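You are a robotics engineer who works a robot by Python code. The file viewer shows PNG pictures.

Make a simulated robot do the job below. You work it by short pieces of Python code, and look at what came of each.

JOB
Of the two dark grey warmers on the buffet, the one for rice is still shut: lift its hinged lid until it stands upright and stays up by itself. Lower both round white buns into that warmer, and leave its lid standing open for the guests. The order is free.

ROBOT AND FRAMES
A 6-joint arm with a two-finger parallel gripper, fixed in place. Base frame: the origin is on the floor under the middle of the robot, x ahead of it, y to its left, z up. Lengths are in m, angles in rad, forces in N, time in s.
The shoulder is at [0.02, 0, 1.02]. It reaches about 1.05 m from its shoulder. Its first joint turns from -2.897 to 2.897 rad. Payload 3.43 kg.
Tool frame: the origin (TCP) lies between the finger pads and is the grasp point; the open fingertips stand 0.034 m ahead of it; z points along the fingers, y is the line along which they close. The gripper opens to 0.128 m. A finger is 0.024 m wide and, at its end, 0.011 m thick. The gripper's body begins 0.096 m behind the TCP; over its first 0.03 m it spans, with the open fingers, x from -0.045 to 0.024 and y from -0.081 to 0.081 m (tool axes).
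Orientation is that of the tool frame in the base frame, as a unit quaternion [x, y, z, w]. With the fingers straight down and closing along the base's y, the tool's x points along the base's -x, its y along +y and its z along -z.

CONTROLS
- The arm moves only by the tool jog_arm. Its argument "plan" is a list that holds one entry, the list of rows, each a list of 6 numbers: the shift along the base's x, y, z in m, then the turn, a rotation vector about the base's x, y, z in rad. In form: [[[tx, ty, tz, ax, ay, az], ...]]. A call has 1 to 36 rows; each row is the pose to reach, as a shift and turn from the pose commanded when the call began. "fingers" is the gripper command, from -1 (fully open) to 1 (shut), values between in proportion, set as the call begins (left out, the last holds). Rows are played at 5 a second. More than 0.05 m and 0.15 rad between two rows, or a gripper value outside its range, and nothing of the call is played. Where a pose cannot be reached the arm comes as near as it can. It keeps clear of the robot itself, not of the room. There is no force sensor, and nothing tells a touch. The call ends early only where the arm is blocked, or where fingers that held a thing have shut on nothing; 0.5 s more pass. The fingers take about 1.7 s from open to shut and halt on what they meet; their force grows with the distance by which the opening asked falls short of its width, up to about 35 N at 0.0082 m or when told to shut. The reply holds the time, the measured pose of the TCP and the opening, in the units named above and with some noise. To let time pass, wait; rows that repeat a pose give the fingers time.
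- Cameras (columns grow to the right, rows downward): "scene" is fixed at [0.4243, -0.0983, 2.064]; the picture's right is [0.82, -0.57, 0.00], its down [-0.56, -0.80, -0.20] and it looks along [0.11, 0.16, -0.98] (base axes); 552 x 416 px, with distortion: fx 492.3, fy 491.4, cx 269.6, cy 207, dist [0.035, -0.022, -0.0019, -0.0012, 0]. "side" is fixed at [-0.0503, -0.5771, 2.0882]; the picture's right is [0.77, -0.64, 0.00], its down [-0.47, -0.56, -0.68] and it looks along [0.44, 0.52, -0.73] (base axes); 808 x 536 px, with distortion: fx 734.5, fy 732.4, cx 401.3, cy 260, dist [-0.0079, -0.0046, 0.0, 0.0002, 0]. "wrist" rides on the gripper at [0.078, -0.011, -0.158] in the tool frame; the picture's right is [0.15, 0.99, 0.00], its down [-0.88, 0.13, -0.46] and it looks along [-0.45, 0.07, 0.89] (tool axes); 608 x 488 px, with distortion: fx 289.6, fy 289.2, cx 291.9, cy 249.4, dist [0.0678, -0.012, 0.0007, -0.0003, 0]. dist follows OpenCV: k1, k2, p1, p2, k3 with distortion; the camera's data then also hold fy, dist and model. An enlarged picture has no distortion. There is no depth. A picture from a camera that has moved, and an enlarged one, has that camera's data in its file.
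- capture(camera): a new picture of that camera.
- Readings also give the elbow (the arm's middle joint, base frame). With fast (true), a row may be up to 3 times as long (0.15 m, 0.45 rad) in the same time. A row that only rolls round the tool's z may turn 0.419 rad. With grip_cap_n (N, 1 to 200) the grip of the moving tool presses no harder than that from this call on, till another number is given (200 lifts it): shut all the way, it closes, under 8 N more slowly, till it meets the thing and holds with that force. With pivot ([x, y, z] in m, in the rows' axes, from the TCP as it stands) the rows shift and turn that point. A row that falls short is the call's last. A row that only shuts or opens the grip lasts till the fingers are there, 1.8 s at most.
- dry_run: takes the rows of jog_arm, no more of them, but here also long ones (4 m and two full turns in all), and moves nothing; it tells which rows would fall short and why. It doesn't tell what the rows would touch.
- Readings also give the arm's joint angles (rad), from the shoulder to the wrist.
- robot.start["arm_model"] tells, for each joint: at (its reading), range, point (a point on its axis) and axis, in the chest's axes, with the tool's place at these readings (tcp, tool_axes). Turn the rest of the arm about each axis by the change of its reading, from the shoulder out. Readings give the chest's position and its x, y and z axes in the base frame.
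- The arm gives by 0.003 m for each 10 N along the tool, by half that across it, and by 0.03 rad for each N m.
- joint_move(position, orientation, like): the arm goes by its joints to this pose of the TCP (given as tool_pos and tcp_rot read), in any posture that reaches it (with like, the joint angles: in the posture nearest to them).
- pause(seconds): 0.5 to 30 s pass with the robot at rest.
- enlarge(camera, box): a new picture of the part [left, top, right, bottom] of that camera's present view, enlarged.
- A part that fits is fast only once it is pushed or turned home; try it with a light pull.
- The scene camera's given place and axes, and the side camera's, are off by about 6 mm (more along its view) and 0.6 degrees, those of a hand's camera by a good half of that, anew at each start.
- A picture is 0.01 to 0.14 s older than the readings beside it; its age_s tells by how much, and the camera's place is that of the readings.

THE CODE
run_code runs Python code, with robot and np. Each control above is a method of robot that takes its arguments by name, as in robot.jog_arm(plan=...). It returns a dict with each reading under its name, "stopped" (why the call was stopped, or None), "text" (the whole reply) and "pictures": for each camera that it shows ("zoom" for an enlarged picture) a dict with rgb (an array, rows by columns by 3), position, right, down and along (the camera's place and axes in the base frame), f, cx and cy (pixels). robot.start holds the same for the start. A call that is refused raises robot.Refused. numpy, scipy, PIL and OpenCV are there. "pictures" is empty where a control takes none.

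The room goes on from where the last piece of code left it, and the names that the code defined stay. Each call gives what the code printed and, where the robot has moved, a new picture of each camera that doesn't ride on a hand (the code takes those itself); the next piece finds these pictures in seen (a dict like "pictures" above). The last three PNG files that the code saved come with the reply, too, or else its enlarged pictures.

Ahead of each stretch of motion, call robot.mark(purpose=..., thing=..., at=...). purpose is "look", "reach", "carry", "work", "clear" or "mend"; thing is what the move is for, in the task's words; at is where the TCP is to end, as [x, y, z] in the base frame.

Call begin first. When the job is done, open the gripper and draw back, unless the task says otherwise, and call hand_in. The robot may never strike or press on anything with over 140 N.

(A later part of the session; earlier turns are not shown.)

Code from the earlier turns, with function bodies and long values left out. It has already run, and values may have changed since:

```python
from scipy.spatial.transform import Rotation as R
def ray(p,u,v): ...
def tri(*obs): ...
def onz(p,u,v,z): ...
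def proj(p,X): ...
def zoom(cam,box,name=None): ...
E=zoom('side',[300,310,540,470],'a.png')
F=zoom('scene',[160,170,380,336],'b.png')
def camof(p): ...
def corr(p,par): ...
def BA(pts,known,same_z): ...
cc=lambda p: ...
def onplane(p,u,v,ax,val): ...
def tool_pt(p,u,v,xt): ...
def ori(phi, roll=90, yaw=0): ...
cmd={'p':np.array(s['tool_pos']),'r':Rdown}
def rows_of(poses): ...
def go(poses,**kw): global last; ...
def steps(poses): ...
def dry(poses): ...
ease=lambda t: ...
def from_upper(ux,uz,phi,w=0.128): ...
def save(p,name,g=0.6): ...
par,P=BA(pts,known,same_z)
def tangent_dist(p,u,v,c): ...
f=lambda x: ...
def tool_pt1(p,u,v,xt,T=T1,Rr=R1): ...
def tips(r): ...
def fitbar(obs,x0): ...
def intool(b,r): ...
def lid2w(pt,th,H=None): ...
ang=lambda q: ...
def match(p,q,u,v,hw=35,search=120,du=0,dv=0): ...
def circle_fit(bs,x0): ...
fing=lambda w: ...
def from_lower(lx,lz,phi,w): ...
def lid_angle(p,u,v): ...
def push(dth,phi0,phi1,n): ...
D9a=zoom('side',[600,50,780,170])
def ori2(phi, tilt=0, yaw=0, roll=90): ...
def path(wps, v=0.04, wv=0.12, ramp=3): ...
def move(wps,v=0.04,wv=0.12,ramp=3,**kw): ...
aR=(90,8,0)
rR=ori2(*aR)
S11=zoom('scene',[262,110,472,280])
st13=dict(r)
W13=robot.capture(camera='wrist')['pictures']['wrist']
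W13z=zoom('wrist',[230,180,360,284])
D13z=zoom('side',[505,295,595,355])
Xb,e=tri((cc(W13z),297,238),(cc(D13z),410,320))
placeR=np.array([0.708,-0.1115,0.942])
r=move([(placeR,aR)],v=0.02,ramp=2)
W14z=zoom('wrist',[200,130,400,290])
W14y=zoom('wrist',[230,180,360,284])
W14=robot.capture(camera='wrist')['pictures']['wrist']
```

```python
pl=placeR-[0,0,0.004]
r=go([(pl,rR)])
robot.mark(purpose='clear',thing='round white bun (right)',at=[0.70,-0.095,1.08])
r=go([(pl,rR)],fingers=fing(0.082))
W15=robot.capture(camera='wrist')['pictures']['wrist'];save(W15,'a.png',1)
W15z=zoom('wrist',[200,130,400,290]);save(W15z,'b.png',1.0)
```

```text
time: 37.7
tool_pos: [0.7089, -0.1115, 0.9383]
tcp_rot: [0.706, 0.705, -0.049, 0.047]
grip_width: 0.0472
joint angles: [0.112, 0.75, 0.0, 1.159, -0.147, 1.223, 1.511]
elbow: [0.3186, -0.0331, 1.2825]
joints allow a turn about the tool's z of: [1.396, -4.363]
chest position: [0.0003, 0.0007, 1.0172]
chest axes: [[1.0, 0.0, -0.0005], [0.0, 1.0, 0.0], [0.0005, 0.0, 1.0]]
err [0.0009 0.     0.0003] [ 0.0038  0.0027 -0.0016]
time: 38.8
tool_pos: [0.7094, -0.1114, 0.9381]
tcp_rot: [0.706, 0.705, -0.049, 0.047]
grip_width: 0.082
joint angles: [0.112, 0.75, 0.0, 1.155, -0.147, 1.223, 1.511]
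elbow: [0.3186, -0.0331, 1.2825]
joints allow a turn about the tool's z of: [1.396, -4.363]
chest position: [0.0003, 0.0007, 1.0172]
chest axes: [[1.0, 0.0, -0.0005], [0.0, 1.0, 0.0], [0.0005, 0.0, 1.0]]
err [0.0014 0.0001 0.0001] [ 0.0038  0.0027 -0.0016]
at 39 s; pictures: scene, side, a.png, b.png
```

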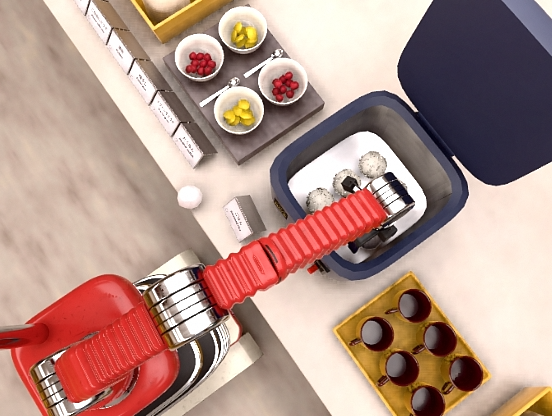

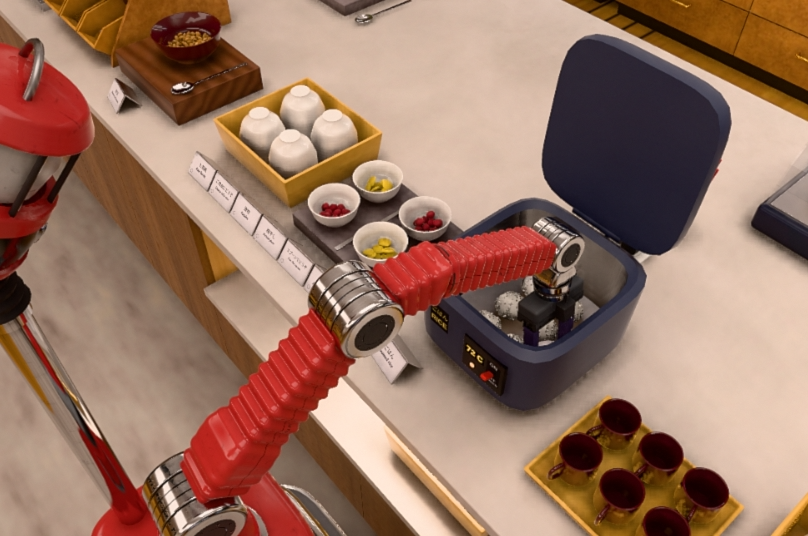

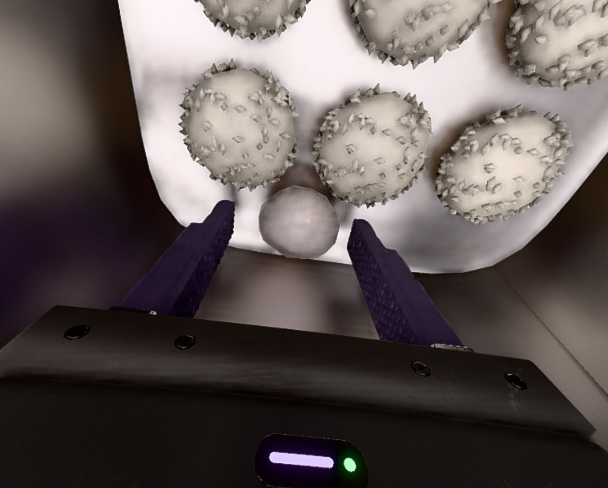

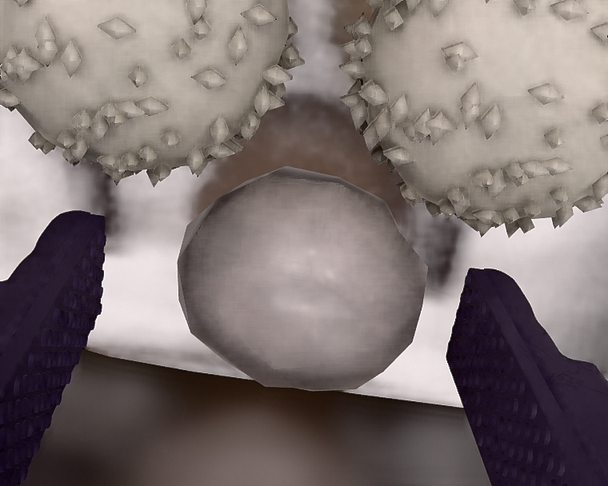

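```python
aL=(90,0,0);rL=ori2(*aL)
gL=np.array([P['bunL'][0],P['bunL'][1],0.893])
robot.mark(purpose='reach',thing='round white bun (left)',at=[float(x) for x in gL])
r=move([([0.705,-0.10,1.03],aR),([0.67,-0.06,1.11],(90,6,0)),([0.56,0.07,1.125],(90,2,0)),([0.45,0.19,1.06],aL),(gL+[0,0,0.065],aL)],v=0.045,fingers=fing(0.09))
W16=robot.capture(camera='wrist')['pictures']['wrist'];save(W16,'a.png',1)
c=proj(cc(W16),P['bunL'])[0];print(c)
W16z=zoom('wrist',[int(c[0]-75),int(c[1]-60),int(c[0]+75),int(c[1]+60)],'b.png')
print(proj(cc(W16z),P['bunL']))
S16=zoom('scene',[310,180,430,270]);save(S16,'c.png',2.0)
```

```text
18 (np.float64(0.04362562783073295), 0.021543019714317165)
every row is in reach
time: 42.8
tool_pos: [0.418, 0.219, 0.9599]
tcp_rot: [0.708, 0.706, 0.0, 0.003]
grip_width: 0.0901
joint angles: [-0.504, 0.154, 0.0, 2.019, -0.003, 0.967, 2.079]
elbow: [0.1084, 0.0502, 1.4074]
joints allow a turn about the tool's z of: [0.873, -5.061]
chest position: [-0.0, 0.0007, 1.0172]
chest axes: [[1.0, 0.0, -0.0002], [0.0, 1.0, 0.0], [0.0002, 0.0, 1.0]]
err [-0.0008  0.      0.0019] [-0.0042 -0.0042 -0.0028]
[294.1257 203.7506]
[[304.5621 244.6379]]
at 43 s; pictures: scene, side, a.png, b.png, c.png
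```

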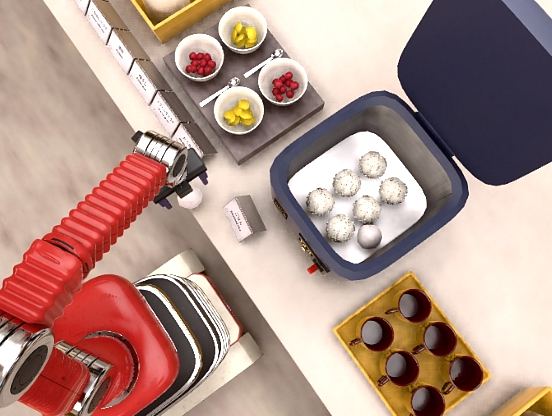

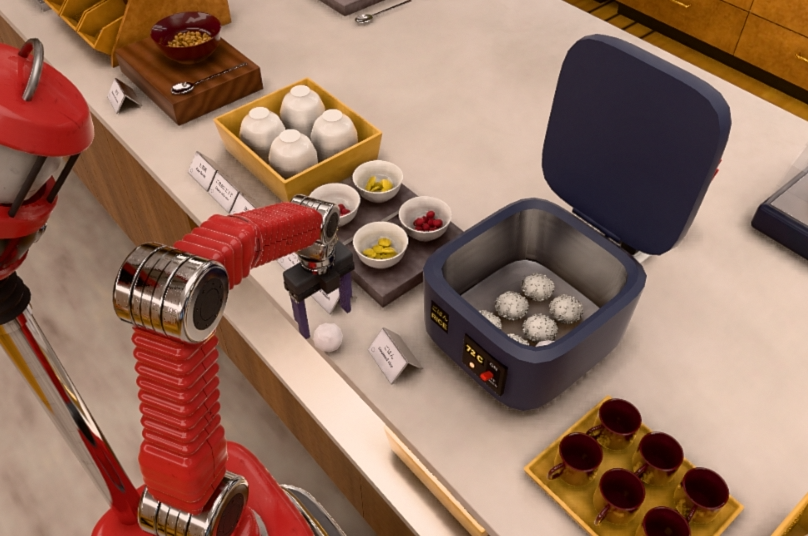

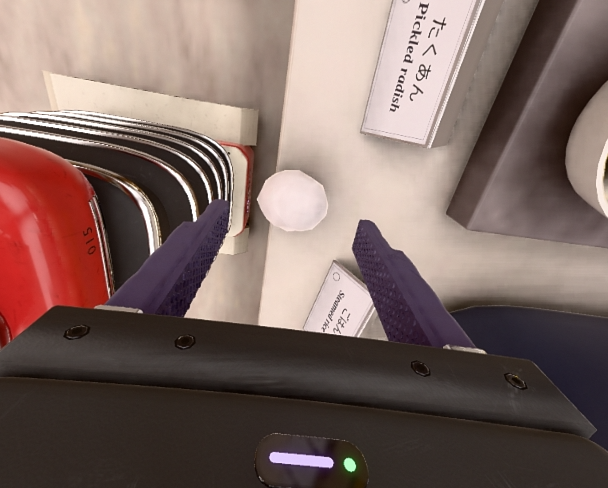

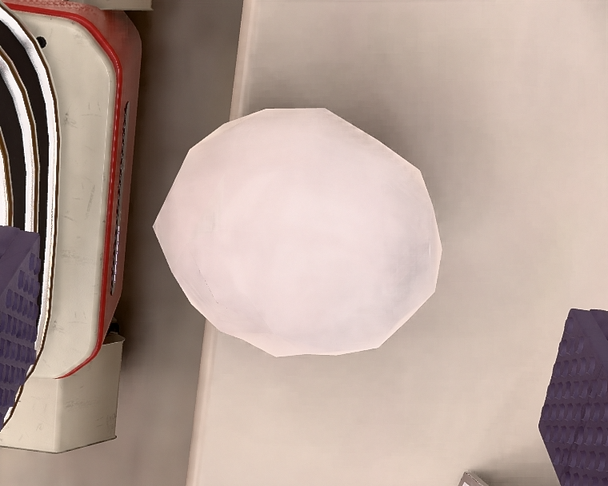

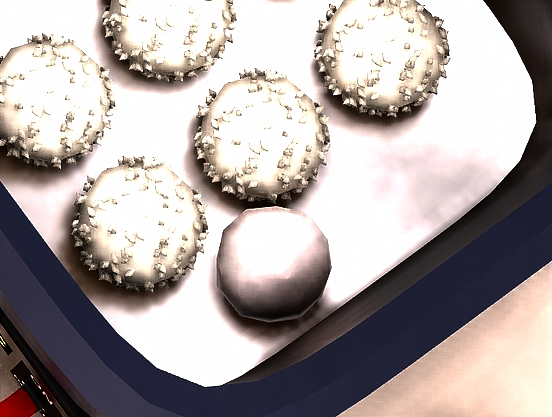

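```python
bL,e=tri((cc(W16z),299,232),(cc(E),95,92),(cc(F),74,67));print(bL,e)
b1,e=tri((cc(S16),273,264),(cc(W15z),302,279));print('first bun rests at',b1,e)
gL=np.array([bL[0],bL[1],0.893])
r=move([(gL,aL)],v=0.025,ramp=2)
r=go([(cmd['p'],cmd['r'])],fingers=fing(0.047));tips(r);st17=dict(r)
W17=robot.capture(camera='wrist')['pictures']['wrist'];save(W17,'a.png',1)
D17=zoom('side',[260,280,410,380],'b.png')
```

```text
[0.4185 0.2202 0.8715] [0.0013557048353833245, 0.001272199001433808, 0.00037664176936644586]
first bun rests at [ 0.713  -0.1149  0.9027] [0.0006849301986875199, 0.0006849301986876305]
5 (np.float64(0.021670927658898977), 0.0)
every row is in reach
time: 44.1
tool_pos: [0.4184, 0.2202, 0.8933]
tcp_rot: [0.707, 0.707, 0.0, 0.003]
grip_width: 0.0901
joint angles: [-0.508, 0.25, 0.0, 2.086, -0.003, 0.805, 2.082]
elbow: [0.1401, 0.0644, 1.3971]
joints allow a turn about the tool's z of: [0.873, -5.061]
chest position: [0.0001, 0.0007, 1.0172]
chest axes: [[1.0, 0.0, -0.0003], [0.0, 1.0, 0.0], [0.0003, 0.0, 1.0]]
err [-0.0001 -0.      0.0003] [-0.0042 -0.0042 -0.    ]
time: 47.0
tool_pos: [0.4189, 0.2204, 0.8933]
tcp_rot: [0.707, 0.707, -0.001, 0.003]
grip_width: 0.0569
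joint angles: [-0.508, 0.251, 0.0, 2.084, -0.003, 0.806, 2.082]
elbow: [0.1395, 0.0664, 1.3942]
joints allow a turn about the tool's z of: [0.873, -5.061]
chest position: [0.0001, 0.0008, 1.0172]
chest axes: [[1.0, 0.0, -0.0003], [0.0, 1.0, -0.0001], [0.0003, 0.0001, 1.0]]
err [0.0004 0.0002 0.0003] [-0.0057 -0.0028 -0.    ]
upper tip [0.4474 0.2202 0.8594] lower tip [0.3905 0.2202 0.8592]
at 47 s; pictures: scene, side, a.png, b.png
```

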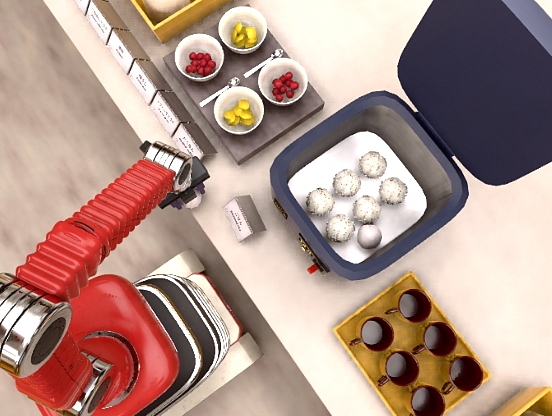

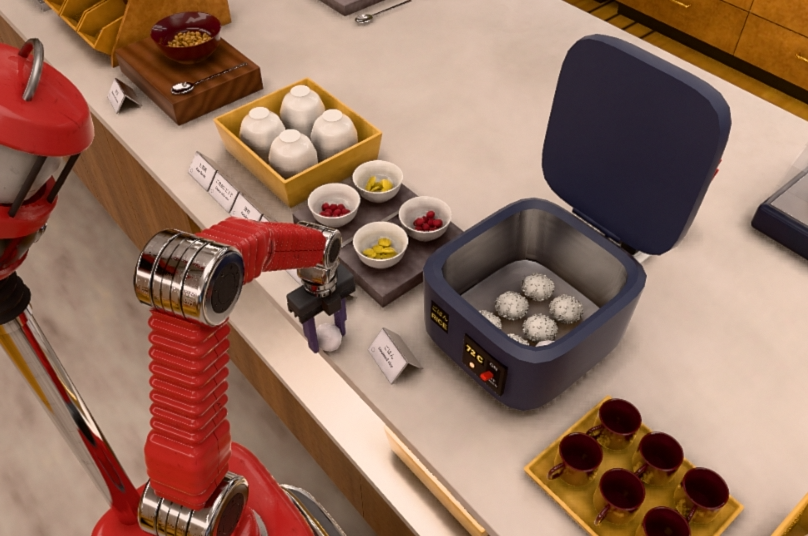

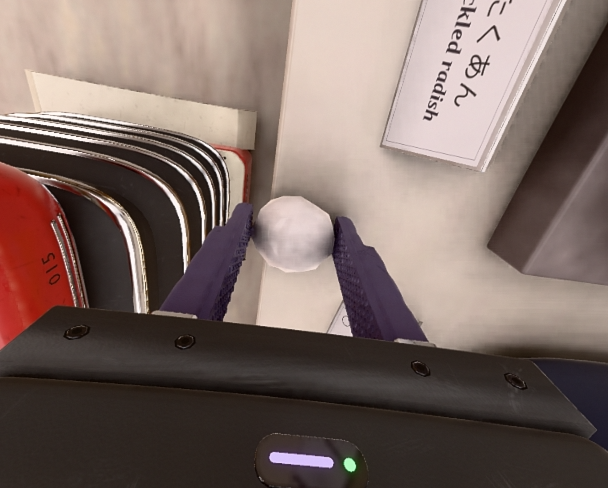

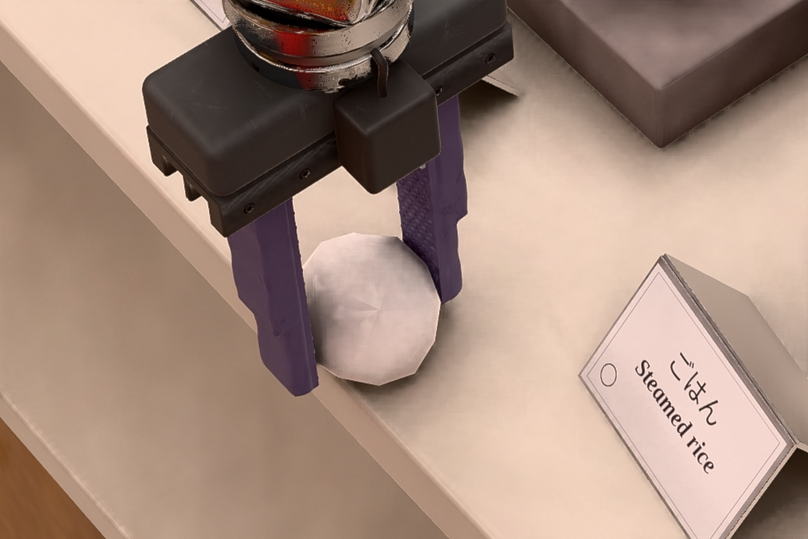

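```python
aP=(90,-4,0);rP=ori2(*aP)
placeL=np.array([0.708,0.076,0.9055])-rP.apply([0,0,0.0218])
robot.mark(purpose='carry',thing='round white bun (left)',at=[float(x) for x in placeL])
r=move([([0.425,0.217,1.0],aL),([0.485,0.185,1.105],aL),([0.58,0.135,1.135],(90,-1,0)),([0.665,0.088,1.115],(90,-3,0)),([0.705,0.068,1.05],aP),([0.708,0.071,0.975],aP)],v=0.04,ramp=4)
st18=dict(r)
W18=robot.capture(camera='wrist')['pictures']['wrist'];save(W18,'a.png',0.8)
D18=zoom('side',[400,160,640,320]);save(D18,'b.png')
```

```text
20 (np.float64(0.03778617313692875), 0.014042896281601469)
every row is in reach
time: 51.4
tool_pos: [0.7079, 0.0711, 0.9743]
tcp_rot: [0.706, 0.707, 0.023, -0.024]
grip_width: 0.0499
joint angles: [-0.079, 0.717, 0.0, 1.119, 0.068, 1.3, 1.63]
elbow: [0.308, 0.0225, 1.2924]
joints allow a turn about the tool's z of: [1.396, -4.538]
chest position: [0.0003, 0.0007, 1.0172]
chest axes: [[1.0, 0.0, -0.0005], [0.0, 1.0, 0.0], [0.0005, 0.0, 1.0]]
err [-0.0001  0.0001 -0.0007] [-0.0033  0.0014  0.0015]
at 51 s; pictures: scene, side, a.png, b.png
```

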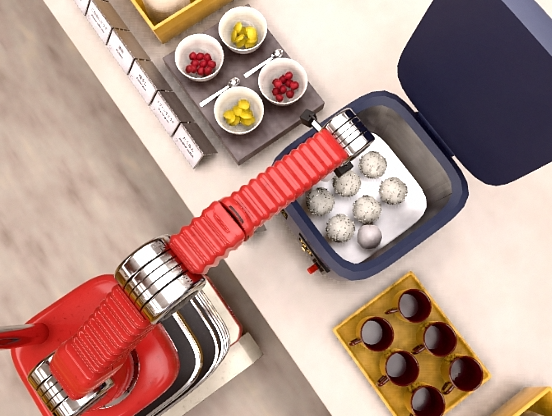

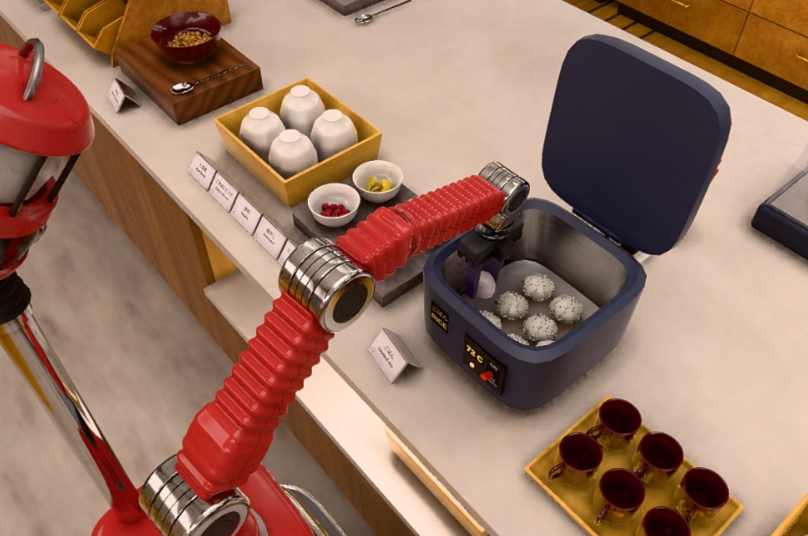

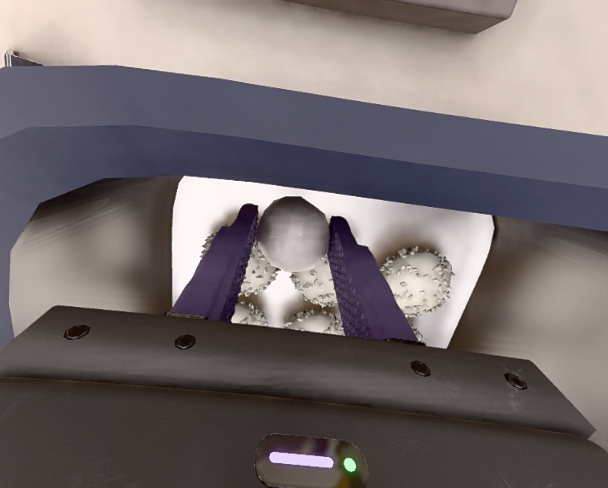

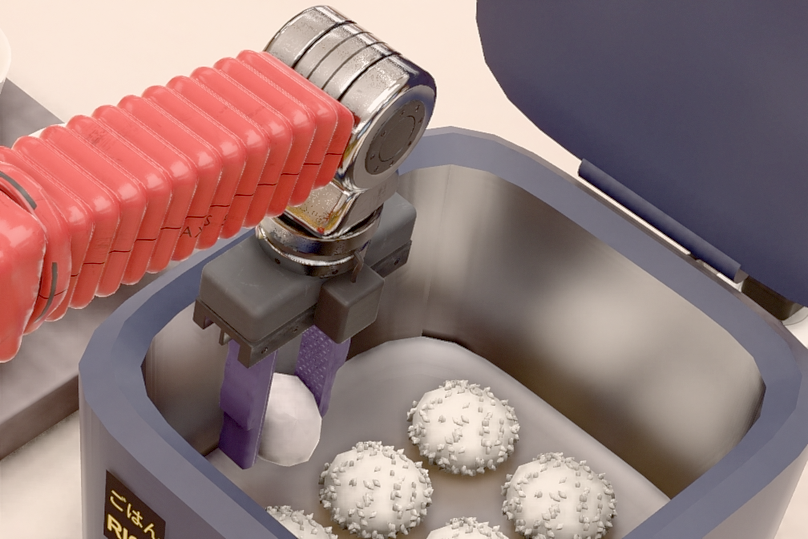

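```python
r=move([(placeL,aP)],v=0.016,ramp=2);tips(r)
D19=zoom('side',[430,230,580,330]);save(D19,'b.png')
print(proj(cc(D19),np.array(r['tool_pos'])+rP.apply([0,0,0.0218])),proj(cc(D18),np.array(st18['tool_pos'])+rP.apply([0,0,0.0218])))
```

```text
5 (np.float64(0.015959895932640526), 0.0)
every row is in reach
time: 52.8
tool_pos: [0.7091, 0.0748, 0.9268]
tcp_rot: [0.706, 0.707, 0.023, -0.024]
grip_width: 0.0499
joint angles: [-0.086, 0.75, 0.0, 1.183, 0.07, 1.204, 1.63]
elbow: [0.3225, 0.0255, 1.2843]
joints allow a turn about the tool's z of: [1.396, -4.538]
chest position: [0.0003, 0.0007, 1.0172]
chest axes: [[1.0, 0.0, -0.0005], [0.0, 1.0, 0.0], [0.0005, 0.0, 1.0]]
err [ 0.0011  0.0003 -0.0004] [-0.0033  0.0014  0.0015]
upper tip [0.734  0.0771 0.8928] lower tip [0.6841 0.077  0.8929]
[[266.717  367.7505]] [[276.6429 419.9412]]
at 53 s; pictures: scene, side, b.png
```

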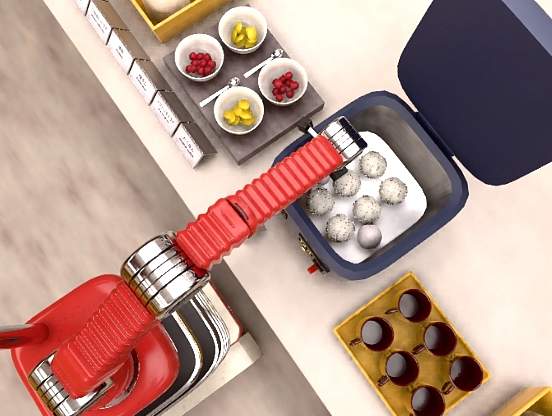

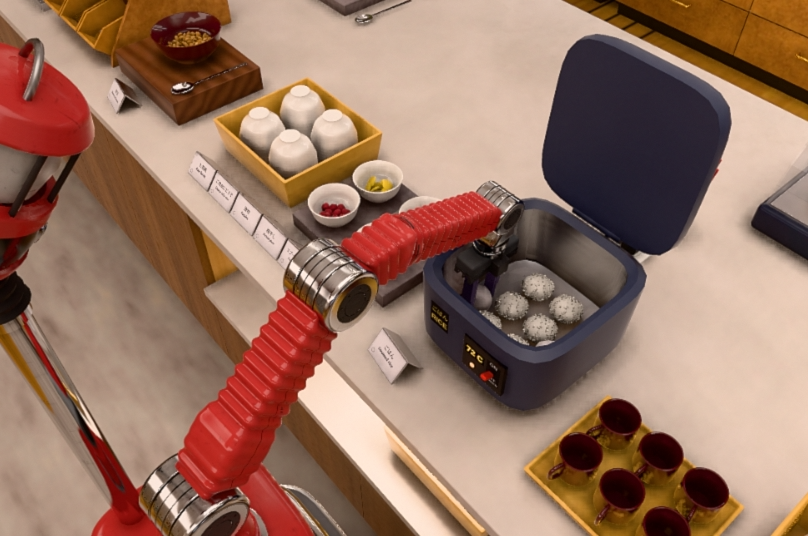

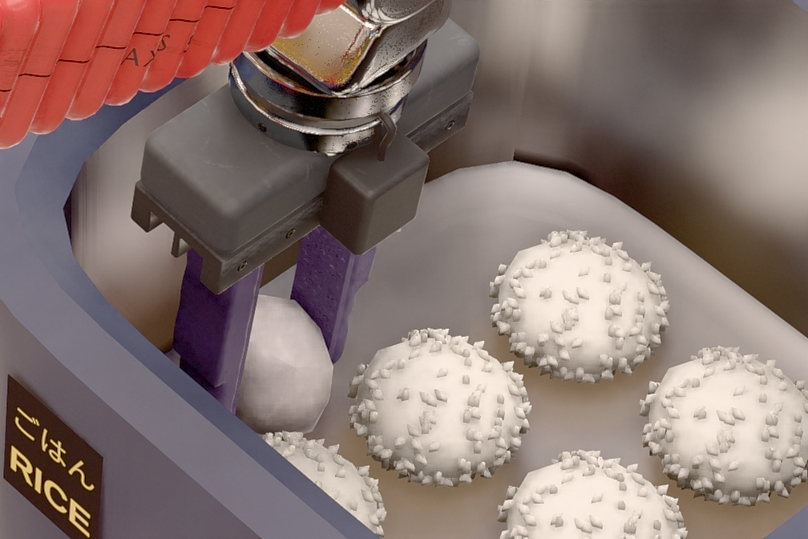

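```python
robot.mark(purpose='clear',thing='round white bun (left)',at=[0.45,0.03,1.22])
r=go([(cmd['p'],cmd['r'])],fingers=fing(0.08))
r=move([([0.707,0.068,1.02],aP),([0.67,0.06,1.11],(90,-2,0)),([0.56,0.045,1.18],aL),([0.45,0.03,1.22],aL)],v=0.045)
Sf=zoom('scene',[262,100,482,290]);save(Sf,'a.png',1.3)
Df=zoom('side',[400,20,760,420]);save(Df,'b.png',0.8)
Dfa=zoom('side',[600,50,780,170]);print(match(D9a,Dfa,528,292,40))
Ef=zoom('side',[300,310,540,470],'c.png')
print('switch',match(E,Ef,628,220,30),'card',match(E,Ef,330,200,40))
```

```text
time: 53.7
tool_pos: [0.7091, 0.0759, 0.9277]
tcp_rot: [0.706, 0.707, 0.023, -0.024]
grip_width: 0.0797
joint angles: [-0.086, 0.75, 0.0, 1.18, 0.07, 1.206, 1.63]
elbow: [0.3225, 0.0255, 1.2843]
joints allow a turn about the tool's z of: [1.396, -4.538]
chest position: [0.0003, 0.0007, 1.0172]
chest axes: [[1.0, 0.0, -0.0005], [0.0, 1.0, 0.0], [0.0005, 0.0, 1.0]]
err [0.0011 0.0014 0.0005] [-0.0033  0.0014  0.0015]
13 (np.float64(0.0442581497347614), 0.018694362356218148)
every row is in reach
time: 56.8
tool_pos: [0.4502, 0.0305, 1.2221]
tcp_rot: [0.707, 0.707, 0.002, -0.002]
grip_width: 0.0797
joint angles: [-0.07, -0.023, 0.0, 1.555, 0.003, 1.607, 1.639]
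elbow: [0.0506, 0.0011, 1.419]
joints allow a turn about the tool's z of: [1.222, -4.538]
chest position: [0.0001, 0.0007, 1.0172]
chest axes: [[1.0, 0.0, -0.0003], [0.0, 1.0, 0.0], [0.0003, 0.0, 1.0]]
err [0.0002 0.0005 0.0021] [ 0.0057  0.     -0.    ]
(np.float32(527.041), np.float32(289.85254), 0.969189465045929)
switch (np.float32(628.0161), np.float32(219.92375), 0.9986949563026428) card (np.float32(330.00717), np.float32(200.01294), 0.9993746280670166)
at 57 s; pictures: scene, side, a.png, b.png, c.png
```

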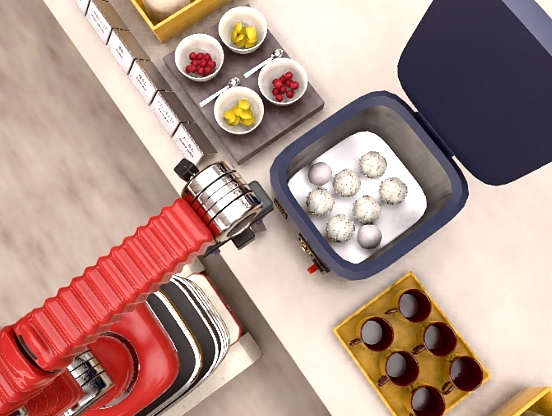

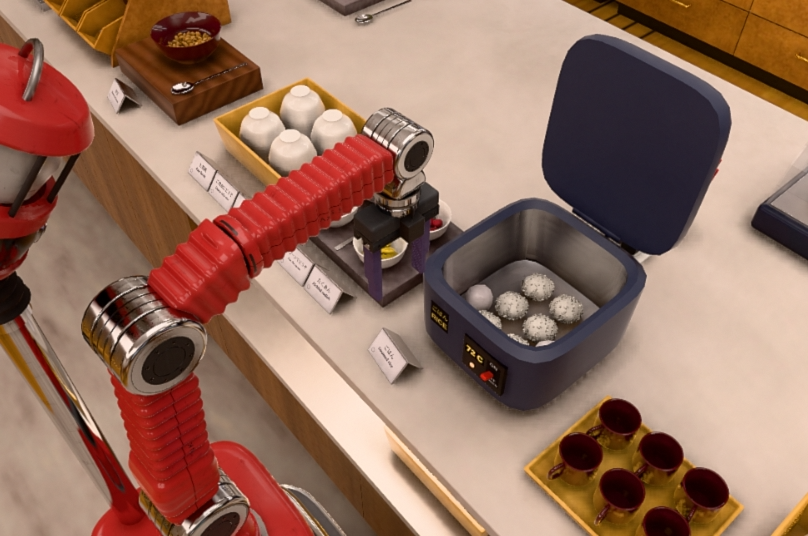

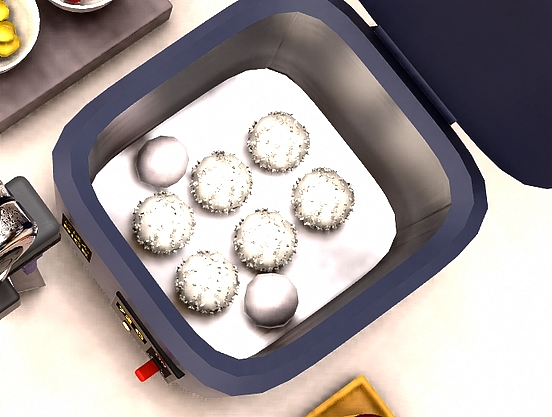

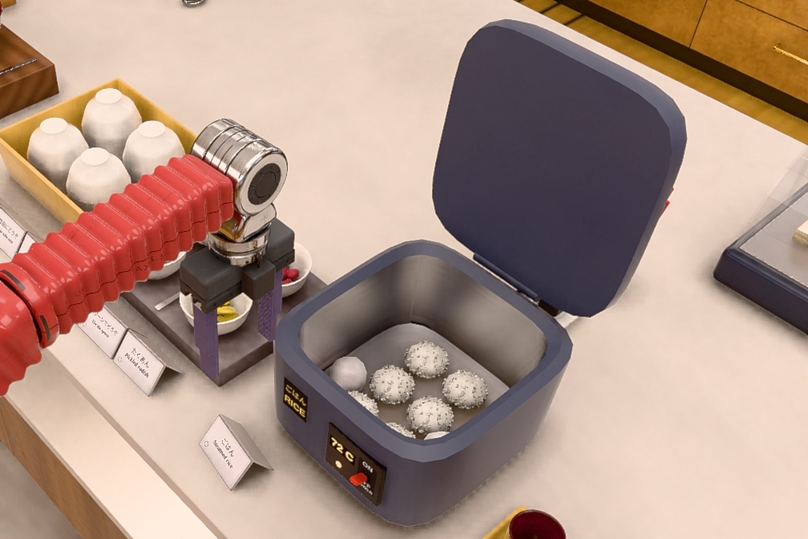

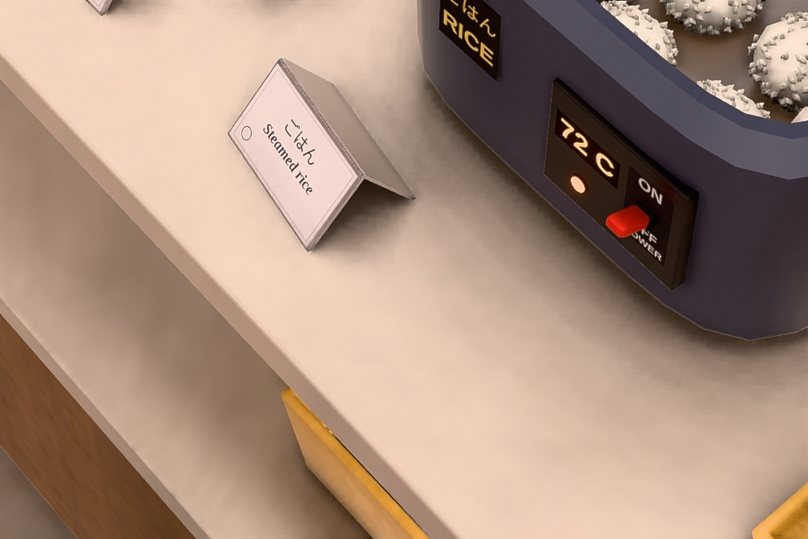

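Request:
hand_in()

```text
Handed in.
```

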